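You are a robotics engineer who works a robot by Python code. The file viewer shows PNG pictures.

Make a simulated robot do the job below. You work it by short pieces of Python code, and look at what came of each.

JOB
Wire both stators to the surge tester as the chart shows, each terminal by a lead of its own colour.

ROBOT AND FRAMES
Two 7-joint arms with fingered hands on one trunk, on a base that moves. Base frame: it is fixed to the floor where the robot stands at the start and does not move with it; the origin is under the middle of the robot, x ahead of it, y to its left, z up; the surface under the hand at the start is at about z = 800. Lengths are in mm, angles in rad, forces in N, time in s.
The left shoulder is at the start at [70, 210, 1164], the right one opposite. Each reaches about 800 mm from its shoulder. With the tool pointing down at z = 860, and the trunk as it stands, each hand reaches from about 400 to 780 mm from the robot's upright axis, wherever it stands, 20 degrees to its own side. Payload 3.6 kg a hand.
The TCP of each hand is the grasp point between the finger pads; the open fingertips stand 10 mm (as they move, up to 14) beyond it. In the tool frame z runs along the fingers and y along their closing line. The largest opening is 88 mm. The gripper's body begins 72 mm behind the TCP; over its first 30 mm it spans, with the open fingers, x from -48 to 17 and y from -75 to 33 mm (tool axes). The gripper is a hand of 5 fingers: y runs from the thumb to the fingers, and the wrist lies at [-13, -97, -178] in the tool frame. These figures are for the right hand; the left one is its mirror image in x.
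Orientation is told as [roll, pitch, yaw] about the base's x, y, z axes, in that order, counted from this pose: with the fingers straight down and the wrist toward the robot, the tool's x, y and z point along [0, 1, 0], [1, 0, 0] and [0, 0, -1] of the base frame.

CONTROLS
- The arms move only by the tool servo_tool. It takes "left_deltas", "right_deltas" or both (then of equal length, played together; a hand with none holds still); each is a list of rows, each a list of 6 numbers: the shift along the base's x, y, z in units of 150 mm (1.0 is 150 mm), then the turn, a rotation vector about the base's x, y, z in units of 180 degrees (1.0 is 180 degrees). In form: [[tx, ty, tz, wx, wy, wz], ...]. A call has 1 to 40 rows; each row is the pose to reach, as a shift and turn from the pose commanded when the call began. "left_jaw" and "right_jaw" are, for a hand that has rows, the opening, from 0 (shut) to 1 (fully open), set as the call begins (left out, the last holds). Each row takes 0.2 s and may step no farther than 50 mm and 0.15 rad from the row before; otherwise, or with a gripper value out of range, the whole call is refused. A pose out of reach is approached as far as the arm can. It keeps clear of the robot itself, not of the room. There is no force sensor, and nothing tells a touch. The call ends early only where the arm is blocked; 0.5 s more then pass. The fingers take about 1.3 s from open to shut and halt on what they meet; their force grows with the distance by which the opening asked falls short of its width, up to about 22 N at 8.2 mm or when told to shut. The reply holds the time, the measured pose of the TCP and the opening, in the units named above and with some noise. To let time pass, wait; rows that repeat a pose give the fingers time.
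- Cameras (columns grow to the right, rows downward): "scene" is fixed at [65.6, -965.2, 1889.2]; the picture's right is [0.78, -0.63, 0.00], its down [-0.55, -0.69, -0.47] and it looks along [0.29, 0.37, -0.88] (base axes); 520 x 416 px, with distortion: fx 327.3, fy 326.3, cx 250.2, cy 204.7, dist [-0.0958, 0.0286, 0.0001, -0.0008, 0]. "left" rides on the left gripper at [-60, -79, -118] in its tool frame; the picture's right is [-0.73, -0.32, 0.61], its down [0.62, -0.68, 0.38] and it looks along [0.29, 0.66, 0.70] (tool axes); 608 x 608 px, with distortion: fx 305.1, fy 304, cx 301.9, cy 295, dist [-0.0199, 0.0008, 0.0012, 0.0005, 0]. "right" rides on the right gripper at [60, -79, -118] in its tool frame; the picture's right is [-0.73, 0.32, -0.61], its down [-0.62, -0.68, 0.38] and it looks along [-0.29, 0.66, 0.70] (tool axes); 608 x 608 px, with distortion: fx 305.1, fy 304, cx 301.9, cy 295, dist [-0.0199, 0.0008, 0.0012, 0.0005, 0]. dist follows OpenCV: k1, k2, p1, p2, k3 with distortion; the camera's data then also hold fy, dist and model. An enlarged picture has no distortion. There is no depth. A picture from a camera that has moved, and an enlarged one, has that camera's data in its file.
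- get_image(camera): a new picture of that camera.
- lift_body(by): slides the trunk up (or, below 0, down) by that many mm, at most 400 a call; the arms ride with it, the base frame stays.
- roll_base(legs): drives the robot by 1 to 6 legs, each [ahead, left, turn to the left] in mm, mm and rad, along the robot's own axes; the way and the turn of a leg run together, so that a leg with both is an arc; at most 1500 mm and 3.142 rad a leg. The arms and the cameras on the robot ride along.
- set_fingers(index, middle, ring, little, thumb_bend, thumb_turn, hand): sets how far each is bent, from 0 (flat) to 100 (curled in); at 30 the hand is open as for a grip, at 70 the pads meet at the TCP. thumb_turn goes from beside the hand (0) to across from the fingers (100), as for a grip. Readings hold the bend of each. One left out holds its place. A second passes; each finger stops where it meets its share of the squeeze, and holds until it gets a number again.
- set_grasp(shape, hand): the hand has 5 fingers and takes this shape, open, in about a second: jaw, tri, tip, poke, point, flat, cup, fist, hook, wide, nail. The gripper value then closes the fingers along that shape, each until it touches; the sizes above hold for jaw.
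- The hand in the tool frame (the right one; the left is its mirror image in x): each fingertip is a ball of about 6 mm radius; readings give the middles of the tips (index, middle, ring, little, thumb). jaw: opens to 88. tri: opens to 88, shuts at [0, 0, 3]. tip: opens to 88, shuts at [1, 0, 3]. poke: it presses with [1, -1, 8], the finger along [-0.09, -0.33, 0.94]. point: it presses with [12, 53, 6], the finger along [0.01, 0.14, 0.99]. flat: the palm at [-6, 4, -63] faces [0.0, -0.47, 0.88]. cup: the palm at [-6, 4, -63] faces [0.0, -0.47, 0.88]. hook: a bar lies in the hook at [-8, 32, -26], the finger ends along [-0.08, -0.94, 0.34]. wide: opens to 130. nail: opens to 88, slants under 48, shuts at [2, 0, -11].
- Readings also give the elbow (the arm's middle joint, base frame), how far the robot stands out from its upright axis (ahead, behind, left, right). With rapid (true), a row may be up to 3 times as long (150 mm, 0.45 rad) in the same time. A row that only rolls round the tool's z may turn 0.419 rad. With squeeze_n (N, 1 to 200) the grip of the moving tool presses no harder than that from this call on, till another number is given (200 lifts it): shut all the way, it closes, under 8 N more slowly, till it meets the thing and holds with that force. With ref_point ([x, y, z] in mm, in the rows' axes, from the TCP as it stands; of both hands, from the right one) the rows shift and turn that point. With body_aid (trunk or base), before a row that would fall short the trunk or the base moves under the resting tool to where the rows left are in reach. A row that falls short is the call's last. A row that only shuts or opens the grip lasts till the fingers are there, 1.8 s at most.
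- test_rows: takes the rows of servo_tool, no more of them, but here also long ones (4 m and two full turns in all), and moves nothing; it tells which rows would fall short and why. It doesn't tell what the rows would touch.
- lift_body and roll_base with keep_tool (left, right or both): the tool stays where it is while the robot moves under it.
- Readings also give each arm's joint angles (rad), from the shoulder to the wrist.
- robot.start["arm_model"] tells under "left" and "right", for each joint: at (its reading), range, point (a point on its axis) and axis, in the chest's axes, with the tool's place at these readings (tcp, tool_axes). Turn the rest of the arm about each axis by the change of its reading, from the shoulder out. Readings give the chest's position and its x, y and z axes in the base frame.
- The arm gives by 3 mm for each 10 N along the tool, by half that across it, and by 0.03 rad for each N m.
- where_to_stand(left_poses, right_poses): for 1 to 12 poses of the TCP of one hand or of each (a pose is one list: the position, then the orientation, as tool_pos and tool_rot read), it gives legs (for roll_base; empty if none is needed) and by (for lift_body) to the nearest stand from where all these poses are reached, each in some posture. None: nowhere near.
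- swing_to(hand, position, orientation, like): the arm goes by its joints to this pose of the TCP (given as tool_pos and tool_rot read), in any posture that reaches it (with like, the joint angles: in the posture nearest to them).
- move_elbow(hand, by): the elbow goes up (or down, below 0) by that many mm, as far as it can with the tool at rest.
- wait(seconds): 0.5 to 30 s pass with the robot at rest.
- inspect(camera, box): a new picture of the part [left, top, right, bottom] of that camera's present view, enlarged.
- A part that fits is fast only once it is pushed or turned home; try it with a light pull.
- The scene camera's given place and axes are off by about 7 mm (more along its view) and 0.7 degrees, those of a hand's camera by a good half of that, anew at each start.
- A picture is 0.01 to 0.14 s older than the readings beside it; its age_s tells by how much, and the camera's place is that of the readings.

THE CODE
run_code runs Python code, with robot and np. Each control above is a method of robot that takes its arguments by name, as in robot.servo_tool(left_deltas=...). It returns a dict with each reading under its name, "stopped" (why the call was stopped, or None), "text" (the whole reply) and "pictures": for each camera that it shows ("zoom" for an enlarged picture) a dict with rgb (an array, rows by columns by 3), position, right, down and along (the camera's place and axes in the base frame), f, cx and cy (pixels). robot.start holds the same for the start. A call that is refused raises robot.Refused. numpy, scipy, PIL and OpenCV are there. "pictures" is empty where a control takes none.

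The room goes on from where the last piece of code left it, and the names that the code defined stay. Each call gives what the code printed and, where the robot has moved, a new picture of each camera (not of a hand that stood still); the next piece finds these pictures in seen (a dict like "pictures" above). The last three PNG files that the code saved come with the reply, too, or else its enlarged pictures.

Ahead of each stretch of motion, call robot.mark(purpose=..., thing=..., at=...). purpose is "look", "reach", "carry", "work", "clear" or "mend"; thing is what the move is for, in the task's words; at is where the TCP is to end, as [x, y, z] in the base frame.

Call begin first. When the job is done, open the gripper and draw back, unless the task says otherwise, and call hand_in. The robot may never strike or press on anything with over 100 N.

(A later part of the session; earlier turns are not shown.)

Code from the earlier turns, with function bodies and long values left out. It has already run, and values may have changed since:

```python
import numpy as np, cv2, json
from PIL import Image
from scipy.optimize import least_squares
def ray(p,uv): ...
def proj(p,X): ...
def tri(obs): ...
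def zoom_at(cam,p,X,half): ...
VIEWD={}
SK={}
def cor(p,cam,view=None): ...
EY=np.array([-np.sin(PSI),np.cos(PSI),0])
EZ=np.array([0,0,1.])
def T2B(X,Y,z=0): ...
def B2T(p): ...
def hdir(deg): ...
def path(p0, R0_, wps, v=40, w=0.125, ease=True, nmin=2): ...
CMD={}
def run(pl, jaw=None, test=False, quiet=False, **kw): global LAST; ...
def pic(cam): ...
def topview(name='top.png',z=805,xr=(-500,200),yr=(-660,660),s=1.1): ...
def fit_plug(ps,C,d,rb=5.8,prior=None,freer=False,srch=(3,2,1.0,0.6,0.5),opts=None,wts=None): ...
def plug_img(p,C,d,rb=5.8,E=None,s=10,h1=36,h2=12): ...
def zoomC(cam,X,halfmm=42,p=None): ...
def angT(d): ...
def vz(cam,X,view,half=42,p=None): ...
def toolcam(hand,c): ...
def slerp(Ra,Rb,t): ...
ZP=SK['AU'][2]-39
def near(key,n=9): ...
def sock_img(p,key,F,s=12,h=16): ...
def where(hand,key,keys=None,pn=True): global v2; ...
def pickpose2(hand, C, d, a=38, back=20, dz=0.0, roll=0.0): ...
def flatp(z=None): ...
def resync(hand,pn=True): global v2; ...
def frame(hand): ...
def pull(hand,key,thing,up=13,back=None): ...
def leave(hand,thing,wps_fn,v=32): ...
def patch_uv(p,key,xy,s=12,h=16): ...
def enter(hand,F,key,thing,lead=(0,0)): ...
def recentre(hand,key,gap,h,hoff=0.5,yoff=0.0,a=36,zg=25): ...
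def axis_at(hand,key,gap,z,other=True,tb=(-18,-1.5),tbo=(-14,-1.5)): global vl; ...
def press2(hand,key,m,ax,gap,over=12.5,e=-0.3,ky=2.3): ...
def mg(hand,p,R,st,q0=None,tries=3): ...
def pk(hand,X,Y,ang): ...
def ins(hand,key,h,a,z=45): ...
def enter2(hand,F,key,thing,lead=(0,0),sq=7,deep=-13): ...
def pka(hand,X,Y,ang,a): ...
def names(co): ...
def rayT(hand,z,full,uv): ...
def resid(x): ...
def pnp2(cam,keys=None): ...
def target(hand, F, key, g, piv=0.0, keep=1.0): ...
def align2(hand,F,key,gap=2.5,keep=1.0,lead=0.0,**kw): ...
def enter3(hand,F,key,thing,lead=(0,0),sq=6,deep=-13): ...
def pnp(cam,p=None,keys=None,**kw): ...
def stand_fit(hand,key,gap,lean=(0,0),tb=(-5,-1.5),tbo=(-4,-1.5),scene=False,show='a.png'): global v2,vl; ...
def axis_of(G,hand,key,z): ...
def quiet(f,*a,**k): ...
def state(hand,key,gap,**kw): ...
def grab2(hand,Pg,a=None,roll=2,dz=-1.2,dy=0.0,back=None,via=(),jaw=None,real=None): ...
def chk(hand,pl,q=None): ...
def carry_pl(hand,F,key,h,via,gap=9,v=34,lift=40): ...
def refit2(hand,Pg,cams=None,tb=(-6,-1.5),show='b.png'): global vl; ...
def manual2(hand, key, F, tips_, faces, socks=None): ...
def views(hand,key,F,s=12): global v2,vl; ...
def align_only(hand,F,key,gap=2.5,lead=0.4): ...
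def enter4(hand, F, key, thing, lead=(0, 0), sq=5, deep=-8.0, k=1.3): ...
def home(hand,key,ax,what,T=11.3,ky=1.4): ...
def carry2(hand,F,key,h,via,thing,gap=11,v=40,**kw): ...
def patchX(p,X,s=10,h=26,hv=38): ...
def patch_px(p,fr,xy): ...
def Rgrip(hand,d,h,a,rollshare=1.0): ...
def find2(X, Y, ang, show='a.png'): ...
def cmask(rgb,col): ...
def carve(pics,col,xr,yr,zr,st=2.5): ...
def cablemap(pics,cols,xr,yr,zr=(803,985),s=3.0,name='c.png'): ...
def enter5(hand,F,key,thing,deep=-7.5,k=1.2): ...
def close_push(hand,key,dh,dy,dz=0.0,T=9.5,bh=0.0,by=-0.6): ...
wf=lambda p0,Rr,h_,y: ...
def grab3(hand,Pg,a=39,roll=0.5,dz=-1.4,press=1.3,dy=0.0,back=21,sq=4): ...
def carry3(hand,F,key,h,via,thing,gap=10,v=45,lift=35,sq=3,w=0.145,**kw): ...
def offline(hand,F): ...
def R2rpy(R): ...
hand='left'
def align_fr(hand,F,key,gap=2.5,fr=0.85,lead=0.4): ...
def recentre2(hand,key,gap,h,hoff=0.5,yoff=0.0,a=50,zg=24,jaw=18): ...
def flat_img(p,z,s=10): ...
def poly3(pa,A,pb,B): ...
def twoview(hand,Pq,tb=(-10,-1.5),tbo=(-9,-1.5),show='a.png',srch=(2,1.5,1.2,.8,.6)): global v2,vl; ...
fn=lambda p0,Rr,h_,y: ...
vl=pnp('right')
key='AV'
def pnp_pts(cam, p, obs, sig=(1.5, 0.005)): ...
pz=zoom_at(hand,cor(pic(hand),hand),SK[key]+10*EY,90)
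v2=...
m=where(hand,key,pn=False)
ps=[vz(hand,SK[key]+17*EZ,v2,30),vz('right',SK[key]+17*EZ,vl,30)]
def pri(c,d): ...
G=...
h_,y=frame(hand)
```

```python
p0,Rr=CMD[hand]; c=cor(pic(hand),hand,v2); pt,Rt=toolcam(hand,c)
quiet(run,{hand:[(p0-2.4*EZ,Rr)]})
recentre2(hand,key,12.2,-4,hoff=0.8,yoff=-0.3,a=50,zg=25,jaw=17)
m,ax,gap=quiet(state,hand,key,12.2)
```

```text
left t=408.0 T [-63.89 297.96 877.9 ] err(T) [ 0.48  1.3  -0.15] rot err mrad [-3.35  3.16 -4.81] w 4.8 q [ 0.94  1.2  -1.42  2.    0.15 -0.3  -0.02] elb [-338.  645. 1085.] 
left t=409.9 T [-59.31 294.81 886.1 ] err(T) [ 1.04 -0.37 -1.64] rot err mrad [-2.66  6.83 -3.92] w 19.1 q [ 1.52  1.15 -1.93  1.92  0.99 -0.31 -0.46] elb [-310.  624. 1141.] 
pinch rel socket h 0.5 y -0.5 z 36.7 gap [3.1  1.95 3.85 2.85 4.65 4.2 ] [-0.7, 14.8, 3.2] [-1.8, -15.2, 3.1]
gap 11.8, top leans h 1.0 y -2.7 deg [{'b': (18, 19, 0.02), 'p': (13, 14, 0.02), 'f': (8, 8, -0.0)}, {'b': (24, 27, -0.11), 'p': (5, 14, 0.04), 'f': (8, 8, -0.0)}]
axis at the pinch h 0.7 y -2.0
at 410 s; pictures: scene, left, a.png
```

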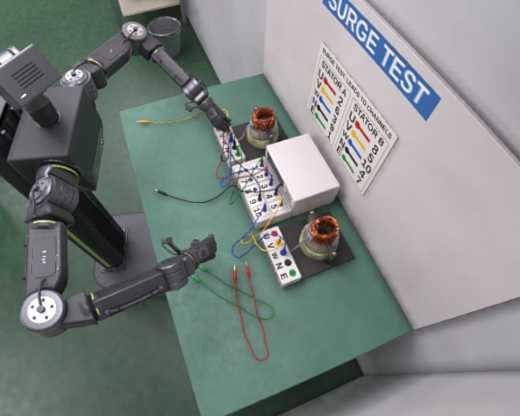

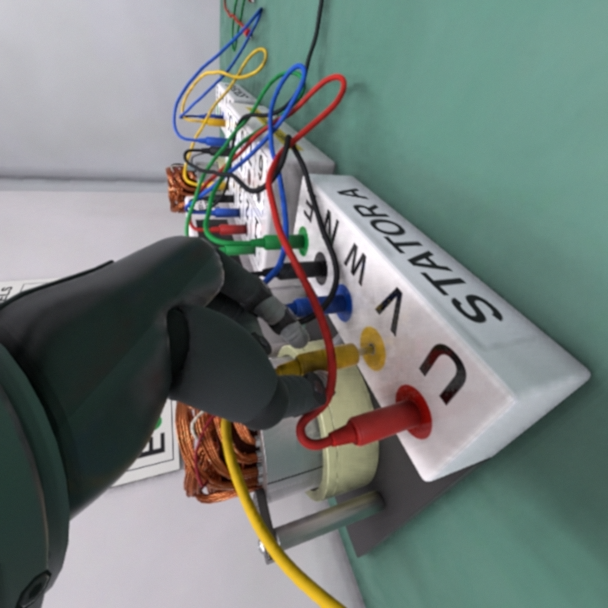

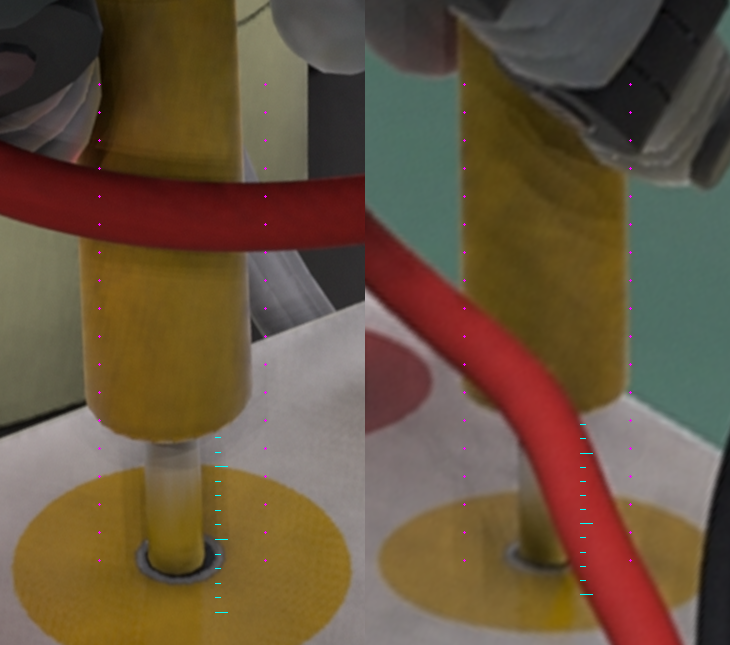

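```python
m,ax,gap=close_push(hand,key,0.6,0.2,0,T=10.0,bh=-0.2,by=-0.5)
```

```text
left t=412.1 T [-60.71 293.94 881.2 ] err(T) [-0.78 -1.51  3.46] rot err mrad [-9.9   7.57 -5.93] w 7.9 q [ 1.49  1.14 -1.92  1.91  0.97 -0.3  -0.45] elb [-307.  625. 1136.] 
pinch rel socket h 0.3 y 0.4 z 31.2 gap [7.75 4.55 3.5  2.7  6.6  6.7 ] [-1.1, 9.8, 2.9] [1.0, -8.5, 1.9]
gap 7.9, top leans h 3.4 y 3.2 deg [{'b': (30, 30, -0.06), 'f': (8, 8, 0.02)}, {'b': (23, 29, -0.06), 'f': (8, 8, -0.01)}]
axis at the pinch h 2.1 y 2.0
at 412 s; pictures: scene, left, a.png
```

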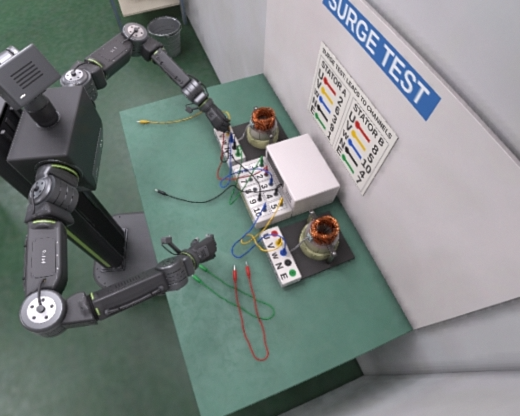

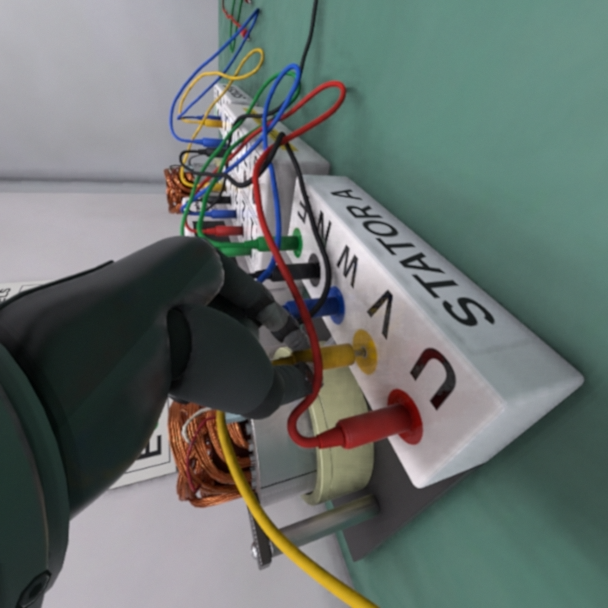

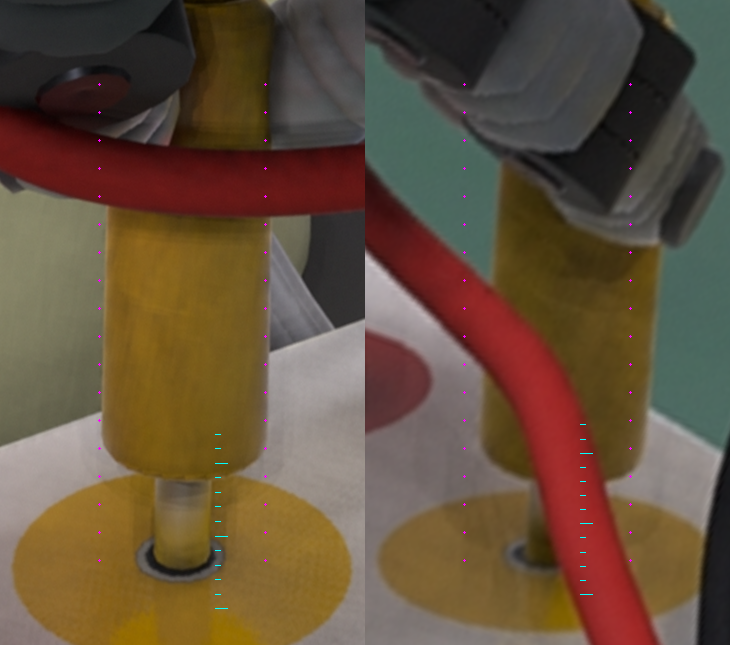

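```python
h_,y=frame(hand)
m,ax,gap=home(hand,key,0.5*h_+1.4*y,'yellow plug in stator A terminal V',T=12.5,ky=1.2); print(m,gap)
```

```text
left t=413.1 T [-61.66 296.26 872.5 ] err(T) [-1.41 -1.82  7.26] rot err mrad [-14.54   4.05  -6.91] w 7.3 q [ 1.46  1.14 -1.91  1.9   0.94 -0.28 -0.43] elb [-306.  627. 1134.] 
pinch rel socket h -2.5 y -1.1 z 23.3 gap [5.1  5.3  3.05 5.55 5.5  5.6 ] [-0.7, 8.5, 2.4] [6.7, -8.1, 2.4]
gap 0.2, top leans h 2.3 y 0.6 deg [{'b': (19, 24, -0.02), 'f': (4, 8, 0.3)}, {'b': (13, 19, -0.06), 'f': (2, 6, -0.07)}]
axis at the pinch h 1.3 y 0.2
left t=414.4 T [-61.41 295.82 875.  ] err(T) [-1.08 -1.07 -0.24] rot err mrad [-3.39  4.98 -8.92] w 5.1 q [ 1.48  1.14 -1.93  1.91  0.97 -0.29 -0.45] elb [-308.  624. 1137.] 
pinch rel socket h -1.5 y -1.1 z 26.4 gap [5.15 0.7  3.15 0.85 5.55 5.55] [-2.3, 7.8, 3.2] [3.3, -9.7, 2.6]
[-0.98  1.61 26.36] 0.2297869589642687
at 414 s; pictures: scene, left, a.png, c.png
```

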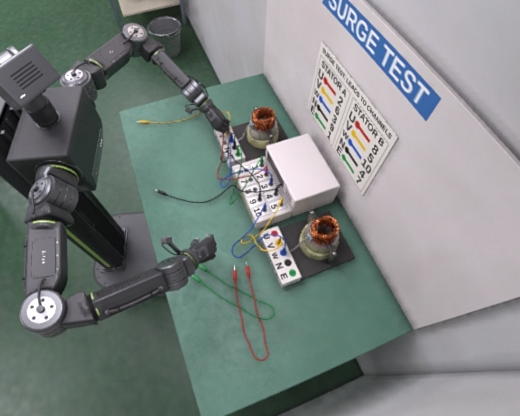

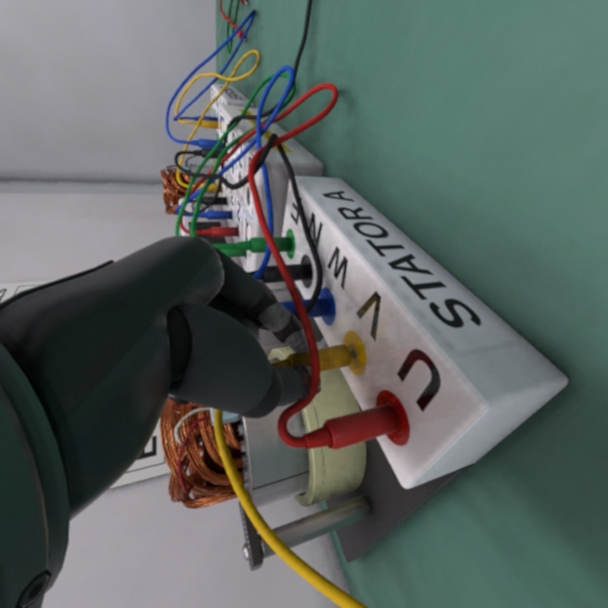

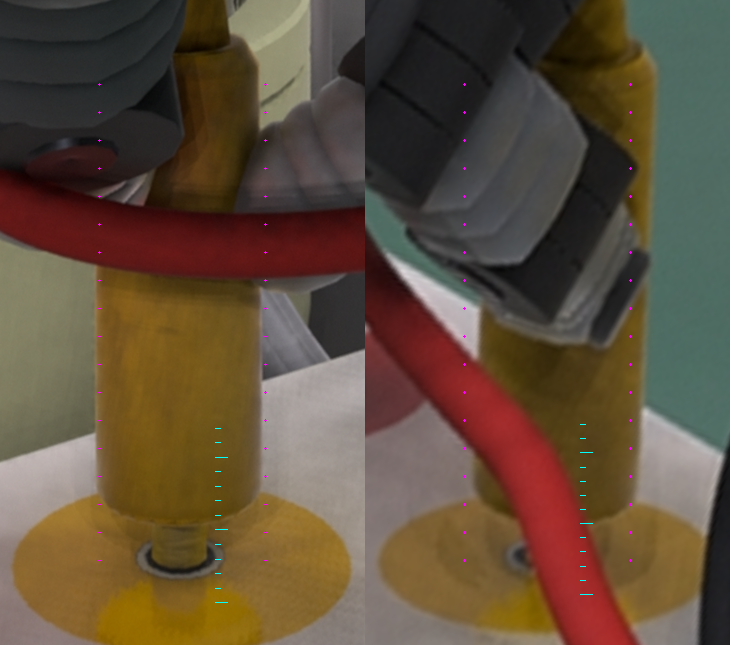

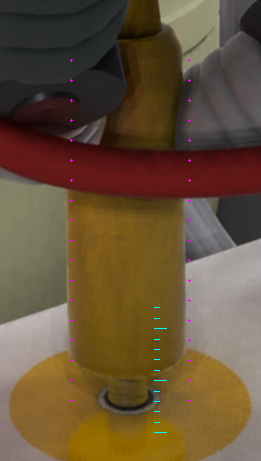

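```python
robot.mark(purpose='work',thing='yellow plug into stator A terminal V',at=(CMD[hand][0]-6*EZ).round().tolist())
quiet(recentre2,hand,key,5.4,-4,hoff=1.6,yoff=-0.3,a=48,zg=25,jaw=17)
m,ax,gap=quiet(state,hand,key,5.4)
Image.fromarray(np.hstack([vz(hand,SK[key]+25*EZ,v2,50)['rgb'],vz('right',SK[key]+25*EZ,vl,50)['rgb']])).save('b.png')
```

```text
left t=416.1 T [-55.88 296.24 877.2 ] err(T) [ 1.5   0.39 -2.02] rot err mrad [-2.76  1.7  -5.75] w 18.8 q [ 1.43  1.15 -1.86  1.92  0.85 -0.3  -0.39] elb [-310.  627. 1131.] 
pinch rel socket h 3.7 y -1.1 z 29.0 gap [4.95 0.3  3.2  5.3  5.3  5.45] [0.5, 13.8, 3.5] [-0.8, -16.1, 2.1]
gap 5.0, top leans h 1.1 y -0.5 deg [{'b': (20, 20, -0.12), 'f': (8, 8, -0.01)}, {'b': (22, 26, -0.06), 'f': (7, 8, 0.01)}]
axis at the pinch h 0.6 y -0.4
at 416 s; pictures: scene, left, a.png, b.png
```

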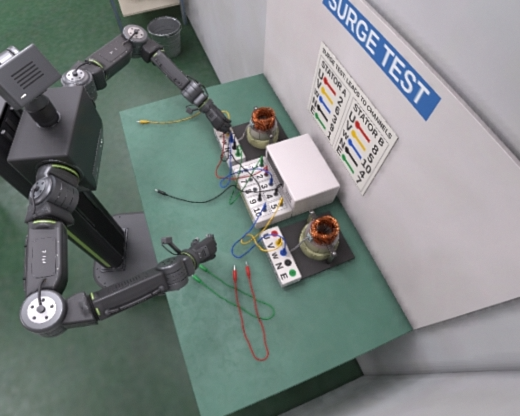

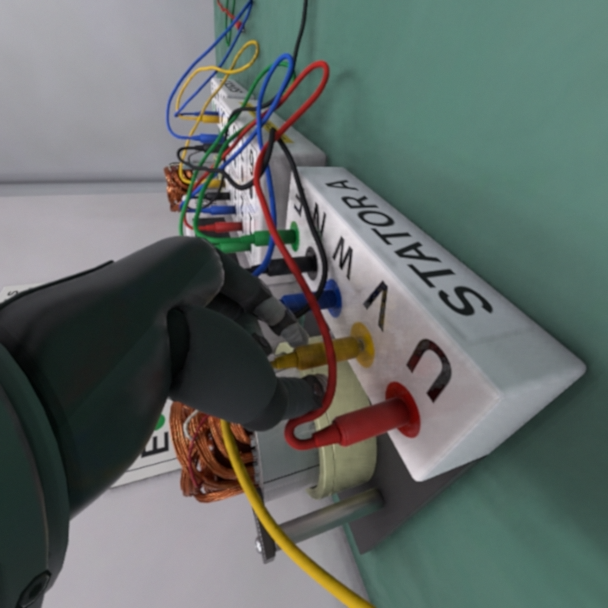

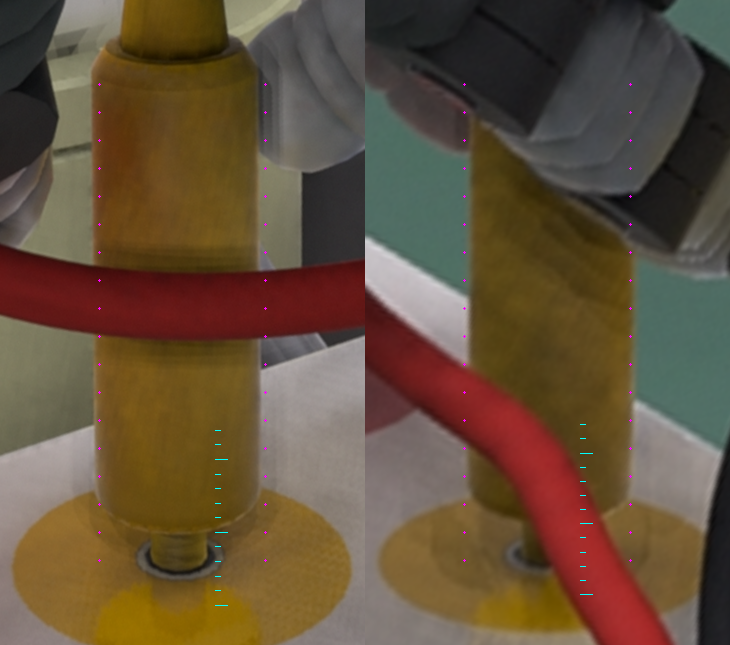

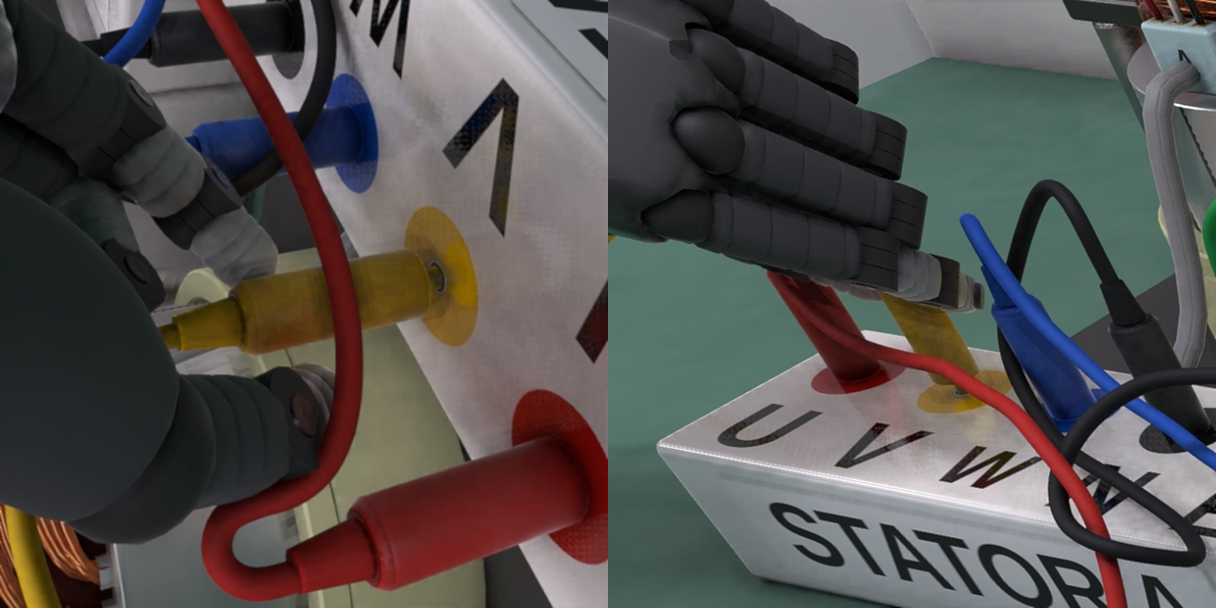

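```python
def close_home(hand,key,dh,dy,dz=0.0,T=11.0,bh=0.6,by=-1.0,sq=21):
    p0,Rr=CMD[hand]; h_,y=frame(hand); pc=p0+dh*h_+dy*y+dz*EZ
    quiet(run,{hand:[(pc,Rr)]*3+[(pc+f*(bh*h_-T*EZ+by*y),Rr) for f in (0.32,0.68,1.0)]},jaw={hand:0},squeeze_n=sq)
    return quiet(state,hand,key,1)
m,ax,gap=close_home(hand,key,-1.9,0.5,0,T=11.5,bh=0.7,by=-1.0)
```

```text
left t=417.9 T [-54.71 295.56 871.5 ] err(T) [ 3.83 -0.86  3.78] rot err mrad [-13.9    0.75  -6.73] w 0.0 q [ 1.4   1.14 -1.84  1.9   0.82 -0.29 -0.36] elb [-309.  625. 1127.] 
pinch rel socket h 4.7 y -0.9 z 23.3 gap [5.1  5.05 2.1  0.7  4.35 4.35] [-0.9, 6.9, 4.0] [4.3, -4.2, 1.1]
gap -0.6, top leans h -2.3 y 1.1 deg [{'b': (19, 24, -0.06), 'f': (5, 8, -0.08)}, {'b': (10, 23, -0.27), 'f': (1, 4, 0.19)}]
axis at the pinch h -1.2 y 0.6
at 418 s; pictures: scene, left, a.png
```

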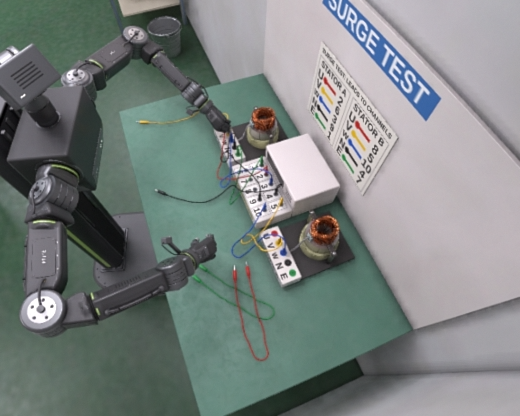

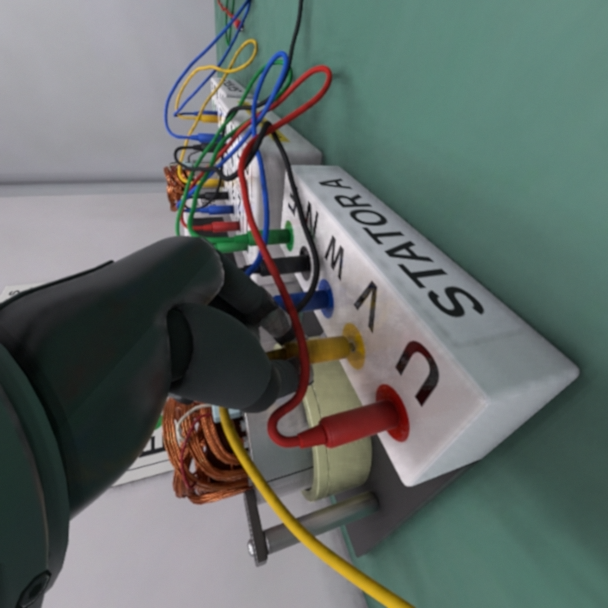

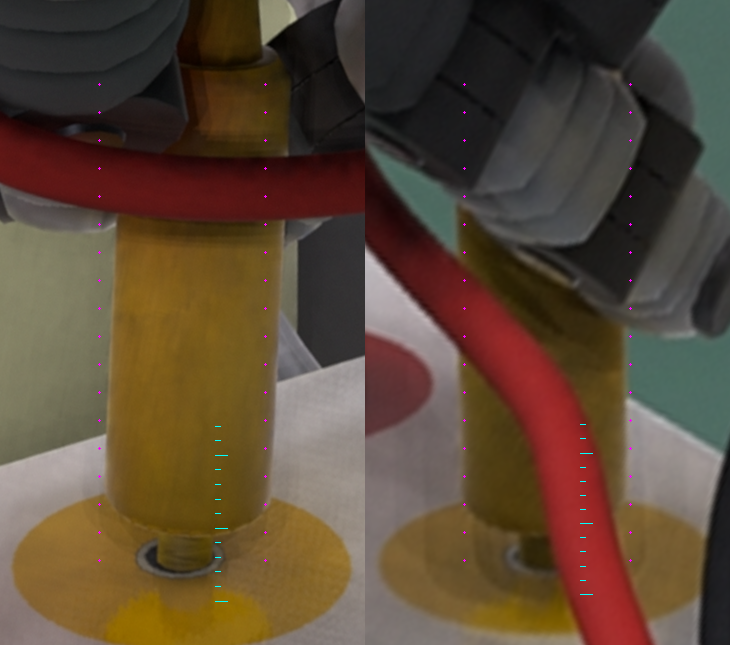

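```python
p0,Rr=CMD[hand]; h_,y=frame(hand)
robot.mark(purpose='mend',thing='yellow plug into stator A terminal V',at=(p0+11*EZ).round().tolist())
quiet(run,{hand:[(p0+3*EZ,Rr),(p0+5*EZ,Rr),(p0+9*EZ-1.0*h_+0.5*y,Rr),(p0+12.5*EZ-1.8*h_+0.8*y,Rr)]},jaw={hand:17/88},squeeze_n=8)
m,ax,gap=quiet(state,hand,key,4.6)
```

```text
left t=419.5 T [-60.03 295.11 877.6 ] err(T) [ 0.36 -0.63 -2.62] rot err mrad [-5.93  7.26 -5.75] w 20.4 q [ 1.42  1.16 -1.85  1.93  0.84 -0.31 -0.37] elb [-311.  628. 1130.] 
pinch rel socket h 0.3 y -0.7 z 29.0 gap [4.85 0.1  3.2  0.65 5.   5.  ] [0.0, 14.6, 2.6] [-2.4, -17.1, 2.2]
gap 4.9, top leans h -0.2 y -0.3 deg [{'b': (28, 28, -0.07), 'f': (8, 8, 0.01)}, {'b': (21, 26, -0.05), 'f': (5, 8, 0.05)}]
axis at the pinch h -0.1 y -0.2
at 419 s; pictures: scene, left, a.png
```

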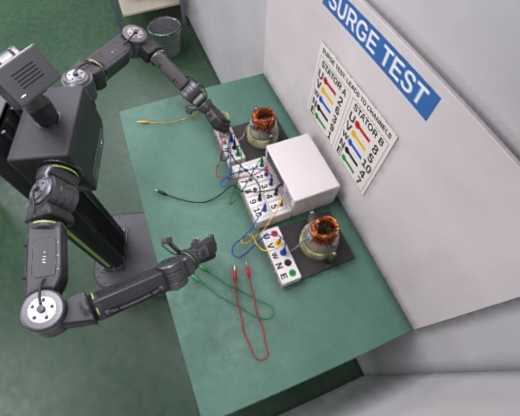

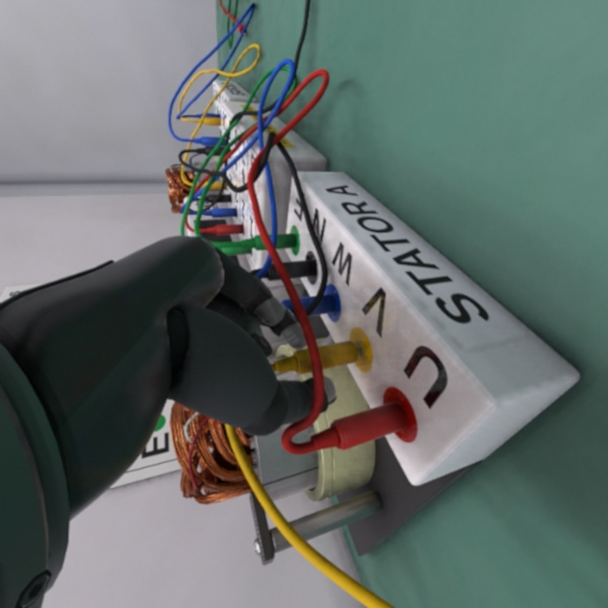

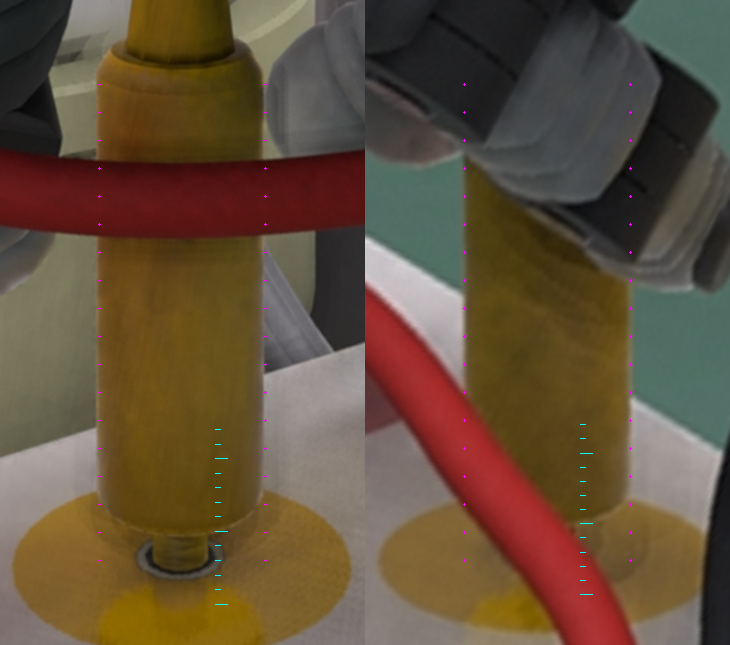

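```python
robot.mark(purpose='work',thing='yellow plug into stator A terminal V',at=(CMD[hand][0]-10*EZ).round().tolist())
p0,Rr=CMD[hand]; h_,y=frame(hand)
quiet(run,{hand:[(p0,Rr)]*3+[(p0+f*(0.3*h_-9*EZ-0.4*y),Rr) for f in (0.5,1.0)]},jaw={hand:0},squeeze_n=21)
m,ax,gap=quiet(state,hand,key,4.4)
```

```text
left t=421.9 T [-59.39 295.42 872.2 ] err(T) [ 0.67 -0.7   0.98] rot err mrad [-9.82  5.59 -6.75] w 6.3 q [ 1.39  1.15 -1.84  1.92  0.82 -0.3  -0.36] elb [-312.  629. 1125.] 
pinch rel socket h 0.3 y 0.5 z 24.2 gap [-0.1  -0.    0.75  0.1   0.05  0.05] [-1.4, 8.0, 3.1] [1.6, -8.8, 1.9]
gap 2.0, top leans h 0.4 y 1.2 deg [{'b': (20, 20, -0.07), 'f': (5, 8, 0.05)}, {'b': (11, 19, -0.06), 'f': (8, 8, 0.01)}]
axis at the pinch h 0.3 y 0.6
at 422 s; pictures: scene, left, a.png
```

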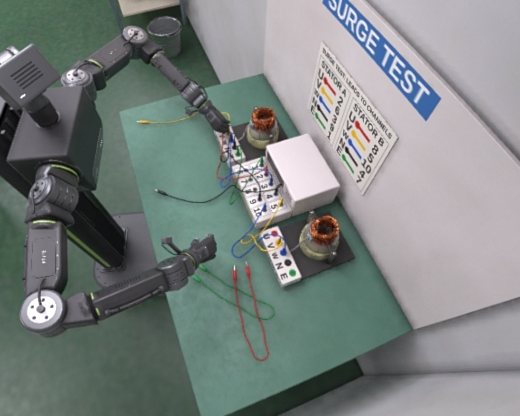

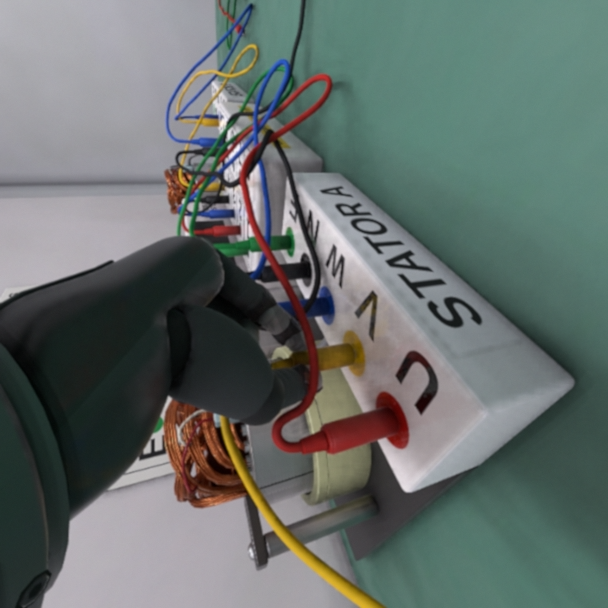

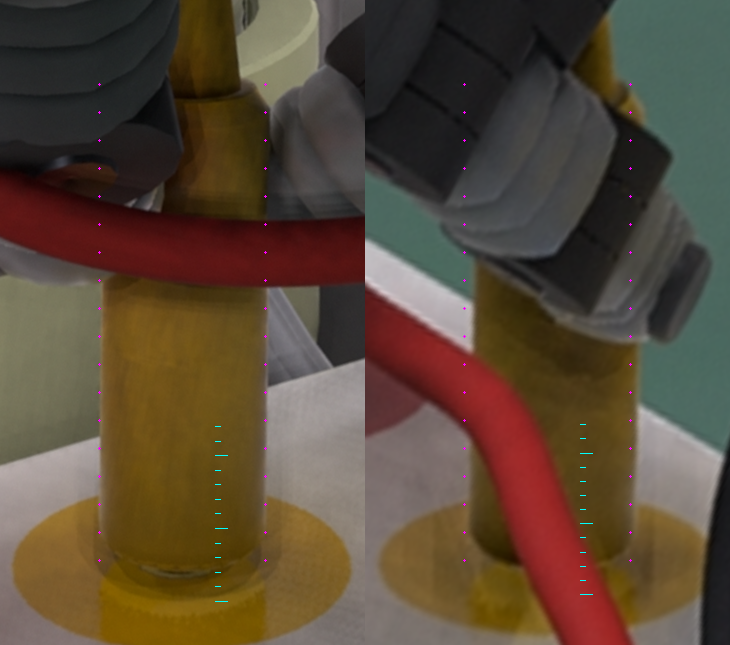

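```python
p0,Rr=CMD[hand]; h_,y=frame(hand)
quiet(run,{hand:[(p0+f*(-6*EZ-0.7*y),Rr) for f in (0.5,1.0)]})
m,ax,gap=quiet(state,hand,key,0.6)
```

```text
left t=422.7 T [-60.54 294.42 870.4 ] err(T) [-0.52 -2.4   5.18] rot err mrad [-13.35   4.85  -8.75] w 6.3 q [ 1.38  1.15 -1.83  1.91  0.8  -0.29 -0.35] elb [-310.  627. 1125.] 
pinch rel socket h -0.4 y 0.3 z 21.4 gap [-0.3  -0.3  -0.3  -0.25  0.3   0.35] [-1.4, 8.0, 3.1] [2.6, -8.7, 1.7]
gap -0.7, top leans h 0.6 y 1.1 deg [{'b': (19, 22, -0.04), 'f': (8, 8, 0.01)}, {'b': (14, 20, -0.05), 'f': (0, 8, -0.55)}]
axis at the pinch h 0.3 y 0.5
at 423 s; pictures: scene, a.png
```

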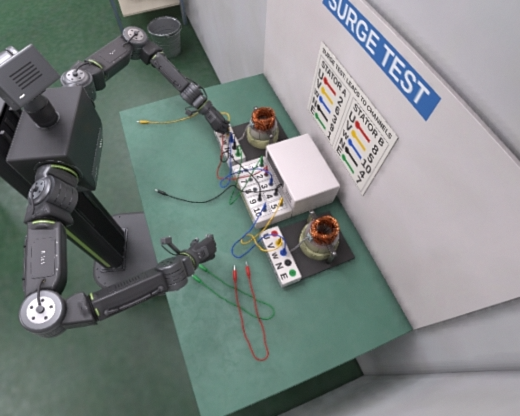

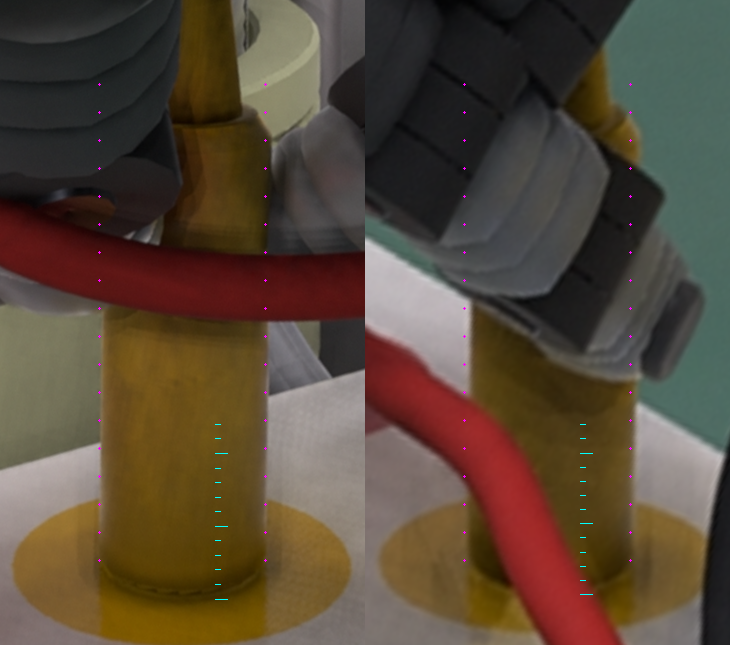

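```python
h_,y=frame(hand)
m=quiet(pull,hand,key,'yellow plug in stator A terminal V',up=10,back=1.1*y)
topview(z=ZP,xr=(-490,0),yr=(160,660),s=1.6)
```

```text
left t=423.9 T [-58.69 295.85 872.7 ] err(T) [ 1.4   0.13 -2.52] rot err mrad [-7.42  8.92 -4.76] w 4.2 q [ 1.4   1.15 -1.84  1.92  0.83 -0.3  -0.37] elb [-312.  629. 1123.] 
pinch rel socket h 0.8 y -0.0 z 24.2 gap [ 1.    1.05  1.15 -0.2  -0.2  -0.15] [-1.8, 8.1, 3.6] [-0.4, -11.1, 2.2]
at 424 s; pictures: scene, c.png, top.png
```

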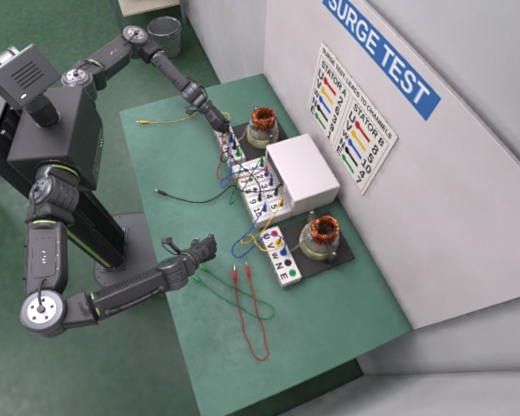

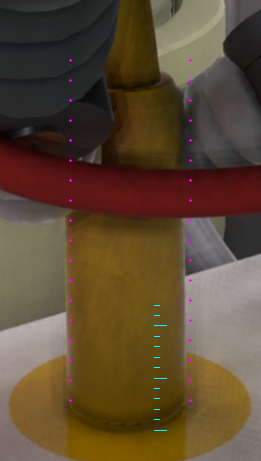

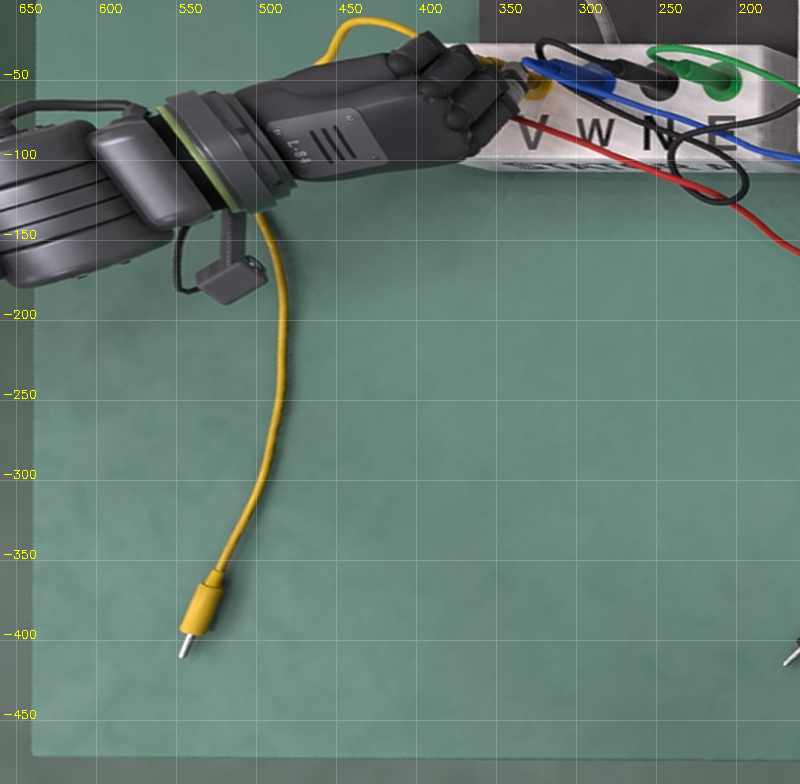

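```python
C0=T2B(-395.5,540.5,ZP); d0=hdir(157); zs=zoomC('scene',C0-10*d0)
Fs=fit_plug([zs],C0,d0,rb=5.88,prior=flatp(),srch=(1.5,1.0,.8,.6)); print(B2T(Fs['C']),angT(Fs['d']),Fs['info'])
Image.fromarray(plug_img(zs,Fs['C'],Fs['d'],5.9,Fs['E'][0],h1=45,h2=25)).save('a.png')
Pg=(Fs['C'],Fs['d'])
p0,Rr=CMD[hand]; h_,y=frame(hand)
for a in (39,33):
    pG,RG=pickpose2(hand,*Pg,a=a,back=21,roll=2)
    fn=lambda p0,Rr,h_,y:[(T2B(-130,310,935),slerp(Rr,RG,0.08)),(T2B(-270,450,930),slerp(Rr,RG,0.62)),(pG+45*EZ,RG)]
    pl=path(p0,Rr,[(p0-30*h_+5*EZ,Rr)]+fn(p0,Rr,h_,y),40,0.14); print(len(pl),chk(hand,pl+[(pG,RG)]))
    print(run({hand:pl+[(pG,RG)]},test=True))
```

```text
[-394.49  539.75  806.93] 157.29520700488456 [{'b': (56, 56, -0.05), 'p': (14, 14, -0.01), 'f': (8, 8, 0.02), 't': (3, 3, -0.07)}]
14 (array([0.5 , 0.38, 0.3 , 0.28, 0.28, 0.29, 0.31, 0.27, 0.2 , 0.3 , 0.28, 0.25, 0.23, 0.22, 0.16]), array([-0.99,  1.9 ,  0.01,  1.87,  2.39, -1.12, -1.57]))
15 rows: every row is in reach
True
14 (array([0.51, 0.38, 0.3 , 0.27, 0.27, 0.27, 0.28, 0.3 , 0.3 , 0.35, 0.32, 0.3 , 0.28, 0.28, 0.28]), array([-0.72,  1.76, -0.16,  1.94,  2.24, -1.13, -1.53]))
15 rows: every row is in reach
True
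at 424 s; pictures: scene, a.png
```

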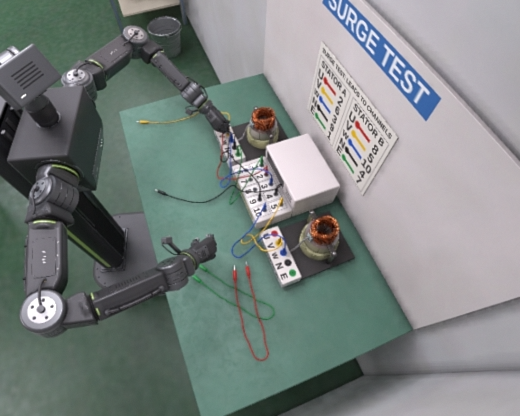

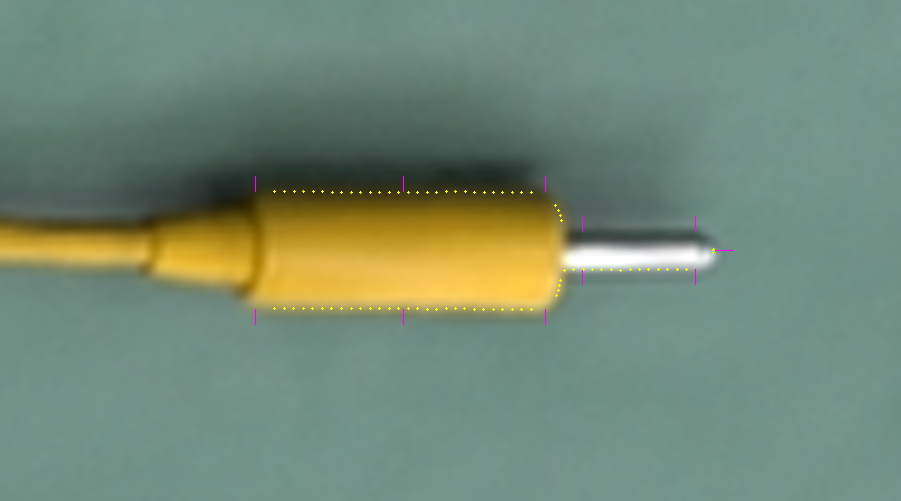

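```python
pG,RG=pickpose2(hand,*Pg,a=36,back=21,roll=2)
quiet(leave,hand,'yellow plug in stator A terminal V',fn,v=40)
robot.mark(purpose='reach',thing='free plug of the yellow lead from stator A terminal V',at=pG.round().tolist())
resync(hand)
def fit_own(hand,Pg,show='a.png'):
    pv=vz(hand,Pg[0]-4*Pg[1],v2,40); a0=angT(Pg[1]); n_=np.cross(EZ,Pg[1]); best=None
    for o in (0,-1.5,1.5,-3,3):
        Fh=fit_plug([pv],Pg[0]+o*n_,Pg[1],rb=5.92,opts=[dict(tb=(-4,-1.5),tip=True)],prior=lambda c,dd:np.array([dd[2]/0.005,(c[2]-ZP)/0.2,((angT(dd)-a0+180)%360-180)/1.5]),srch=(1.5,1.2,.8,.6))
        sc=sum(v[0] for k,v in Fh['info'][0].items())
        if best is None or sc>best[0]: best=(sc,Fh)
    Fh=best[1]; print(B2T(Fh['C']),round(angT(Fh['d']),1),Fh['info']); Image.fromarray(plug_img(pv,Fh['C'],Fh['d'],5.9,Fh['E'][0],h1=45,h2=18)).save(show); return Fh['C'],Fh['d']
Pg2=fit_own(hand,Pg)
vl=quiet(pnp,'right'); ctr=T2B(-70,80,890)
pR=vz('right',ctr,vl,100); pS=zoomC('scene',ctr,100)
Image.fromarray(np.hstack([pR['rgb'],cv2.resize(pS['rgb'],(758,608),interpolation=cv2.INTER_CUBIC)])).save('b.png')
```

```text
15 rows: every row is in reach
left t=428.2 T [-372.07  531.23  850.4 ] err(T) [ 1.56  0.61 -3.49] rot err mrad [-2.76  5.88  7.06] w 19.5 q [ 0.56  1.65 -1.2   1.98  2.14 -1.41 -1.35] elb [-429.  703. 1160.] 
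left595 [] mean off None
[-394.16  538.26  806.95] 156.9 [{'b': (6, 6, 0.1), 'p': (11, 28, -0.66), 'f': (8, 8, -0.01), 't': (3, 3, 0.02)}]
at 428 s; pictures: scene, left, a.png, b.png
```

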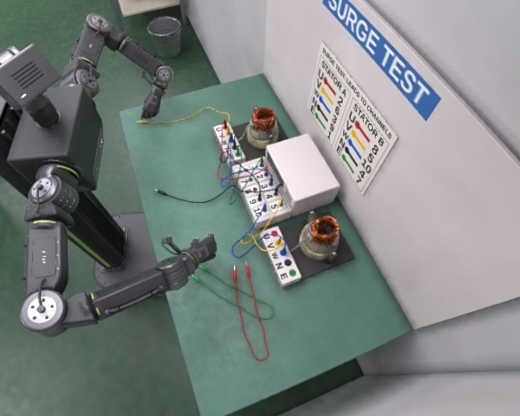

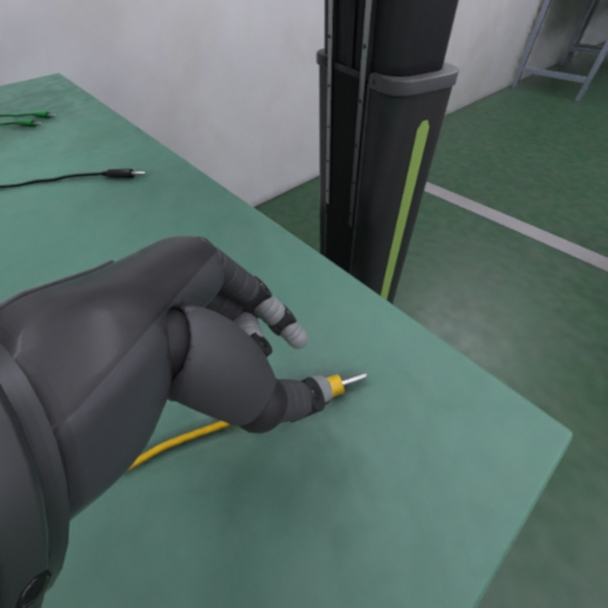

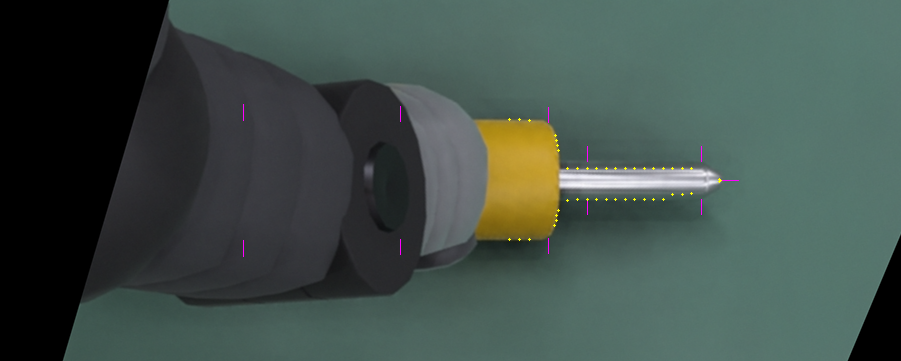

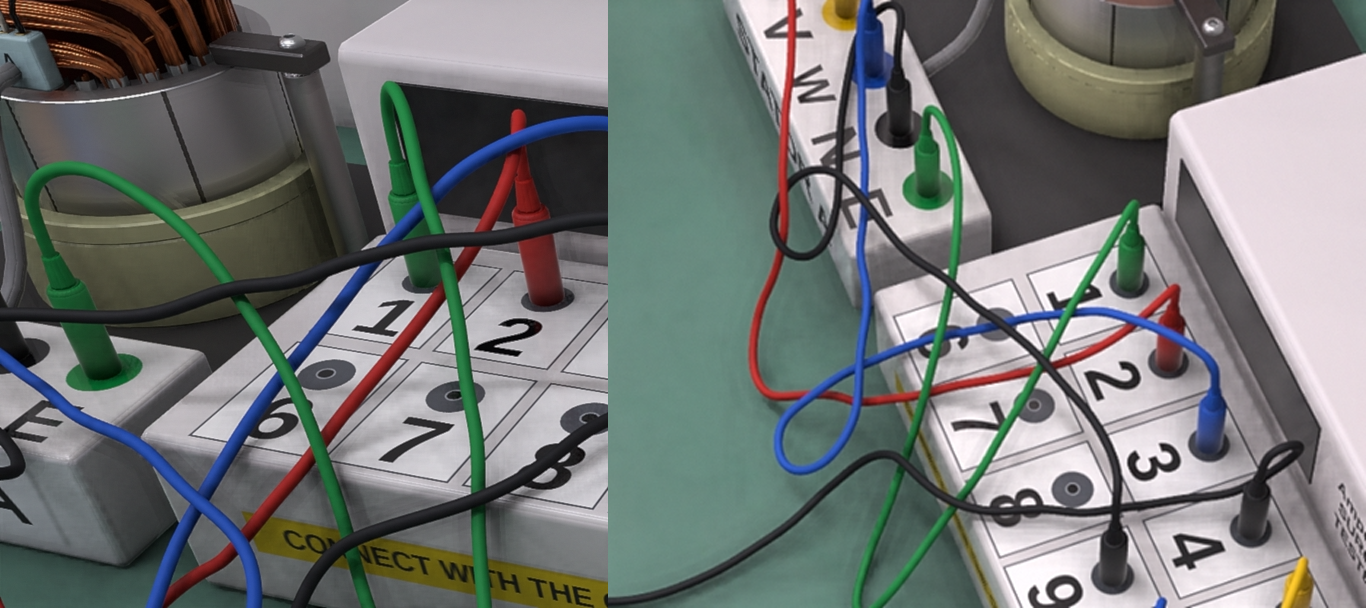

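```python
def S_(pts): return [((x-608)/1.4577,y/1.458) for x,y in pts]
def poly3b(pa,A,pb,B):
    B=np.array(B,float); Bd=np.vstack([np.linspace(B[i],B[i+1],40) for i in range(len(B)-1)]); out=[]
    for a in A:
        c=[tri([(pa,np.array(a,float)),(pb,b)]) for b in Bd]; c=[(sum(r),X) for X,r in c if 800<X[2]<990]
        if not c: continue
        r,X=min(c,key=lambda t:t[0])
        if r<1.5: out.append(X)
    print(' '.join('(%d,%d,%d)'%tuple(B2T(X).round()) for X in out)); return np.array(out)
CB={}
for nm,A,B in [('black2',[(0,317),(100,315),(180,303),(240,288),(300,280),(370,253),(440,242),(520,236),(600,220)],[(820,172),(850,182),(880,215),(915,255),(960,290),(1000,320),(1040,352),(1080,400),(1110,455),(1117,500)]),
 ('blue',[(600,123),(530,132),(470,165),(420,210),(370,265),(330,320),(290,365),(240,435),(200,500),(165,580)],[(1215,375),(1180,340),(1130,318),(1080,313),(1030,317),(980,328),(930,340),(880,358),(830,382),(790,415)]),
 ('red',[(520,115),(510,175),(480,230),(440,290),(400,345),(360,400),(320,447),(280,495),(235,550),(175,595)],[(1175,290),(1130,325),(1090,352),(1040,370),(980,383),(920,395),(860,402),(800,397),(765,392)]),
 ('greenR',[(392,85),(412,150),(432,215),(450,290),(462,370),(475,440),(480,520),(483,600)],[(1135,205),(1105,255),(1075,305),(1050,355),(1020,405),(990,455),(960,500),(920,555),(885,600)]),
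 ('greenL',[(70,168),(130,185),(190,235),(240,300),(285,370),(320,445),(340,520),(365,600)],[(935,110),(955,170),(957,230),(948,290),(937,350),(922,420),(900,470),(875,530),(862,590)])]:
    print(nm); CB[nm]=poly3b(pR,A,pS,S_(B))
print({k:B2T(SK[k]).round() for k in ['6','7','8','9','1','2','AE']})
```

```text
black2
(-101,162,891) (-94,133,892) (-88,108,896) (-82,91,900) (-75,75,902) (-69,53,910) (-61,34,912) (-57,11,915) (-57,-15,923)
blue
(-8,7,928) (-20,23,928) (-33,38,922) (-45,50,912) (-59,62,900) (-72,72,888) (-87,78,880) (-106,87,867) (-125,93,855) (-144,98,839)
red
(-42,12,943) (-22,32,915) (-48,29,910) (-65,36,899) (-77,45,887) (-90,55,874) (-104,62,866) (-116,72,855) (-128,84,842) (-143,97,833)
greenR
(-2,80,929) (-26,61,921) (-47,45,912) (-64,33,899) (-81,24,884) (-98,14,873) (-113,8,857) (-130,2,842)
greenL
(-61,156,919) (-63,135,917) (-71,112,908) (-83,91,897) (-94,74,884) (-104,62,867) (-111,58,846) (-128,44,832)
{'6': array([-62.,  89., 861.]), '7': array([-62.,  43., 861.]), '8': array([-62.,  -3., 861.]), '9': array([-62., -49., 861.]), '1': array([  2.,  88., 861.]), '2': array([  2.,  42., 861.]), 'AE': array([-60., 181., 846.])}
at 428 s; pictures: none, as the robot has not moved
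```

```python
pG,RG=pickpose2(hand,*Pg2,a=38,back=21.5,roll=2,dz=-2.2); print(run({hand:[(pG+28*EZ,RG),(pG+14*EZ,RG),(pG,RG)]},test=True))
F=grab3(hand,Pg2,a=38,roll=2,dz=-2.2,press=0.6,dy=0,back=21.5,sq=3.5)
```

```text
3 rows: every row is in reach
True
left t=429.8 T [-370.65  527.48  809.3 ] err(T) [ 2.18 -1.3   2.71] rot err mrad [-1.46 10.41  5.51] w 19.5 q [ 0.52  1.52 -1.22  1.86  2.08 -1.41 -1.36] elb [-411.  696. 1126.] 
  open tips [-0.7, 14.1, 3.1] [-1.2, -17.4, 3.3]
left t=430.9 T [-371.55  526.04  810.6 ] err(T) [ 1.28 -2.75  4.61] rot err mrad [-4.82 17.25  7.56] w 6.7 q [ 0.52  1.52 -1.22  1.86  2.09 -1.41 -1.36] elb [-416.  694. 1128.] 
  shut tips [-0.6, 9.4, 4.1] [-0.5, -10.3, 1.6]
left598 [] mean off None
in hand C [-16.96  -0.58  15.73] d [-0.776, -0.024, 0.63] a 39.1 skew -1.4 tip [-30.93  -1.01  27.07] [{'b': (20, 20, 0.02), 'p': (11, 28, -0.38), 'f': (8, 8, 0.01), 't': (3, 3, -0.1)}]
  grip 21.0 behind the face, off the line -0.6 axis z 809.8
at 431 s; pictures: scene, left, a.png
```

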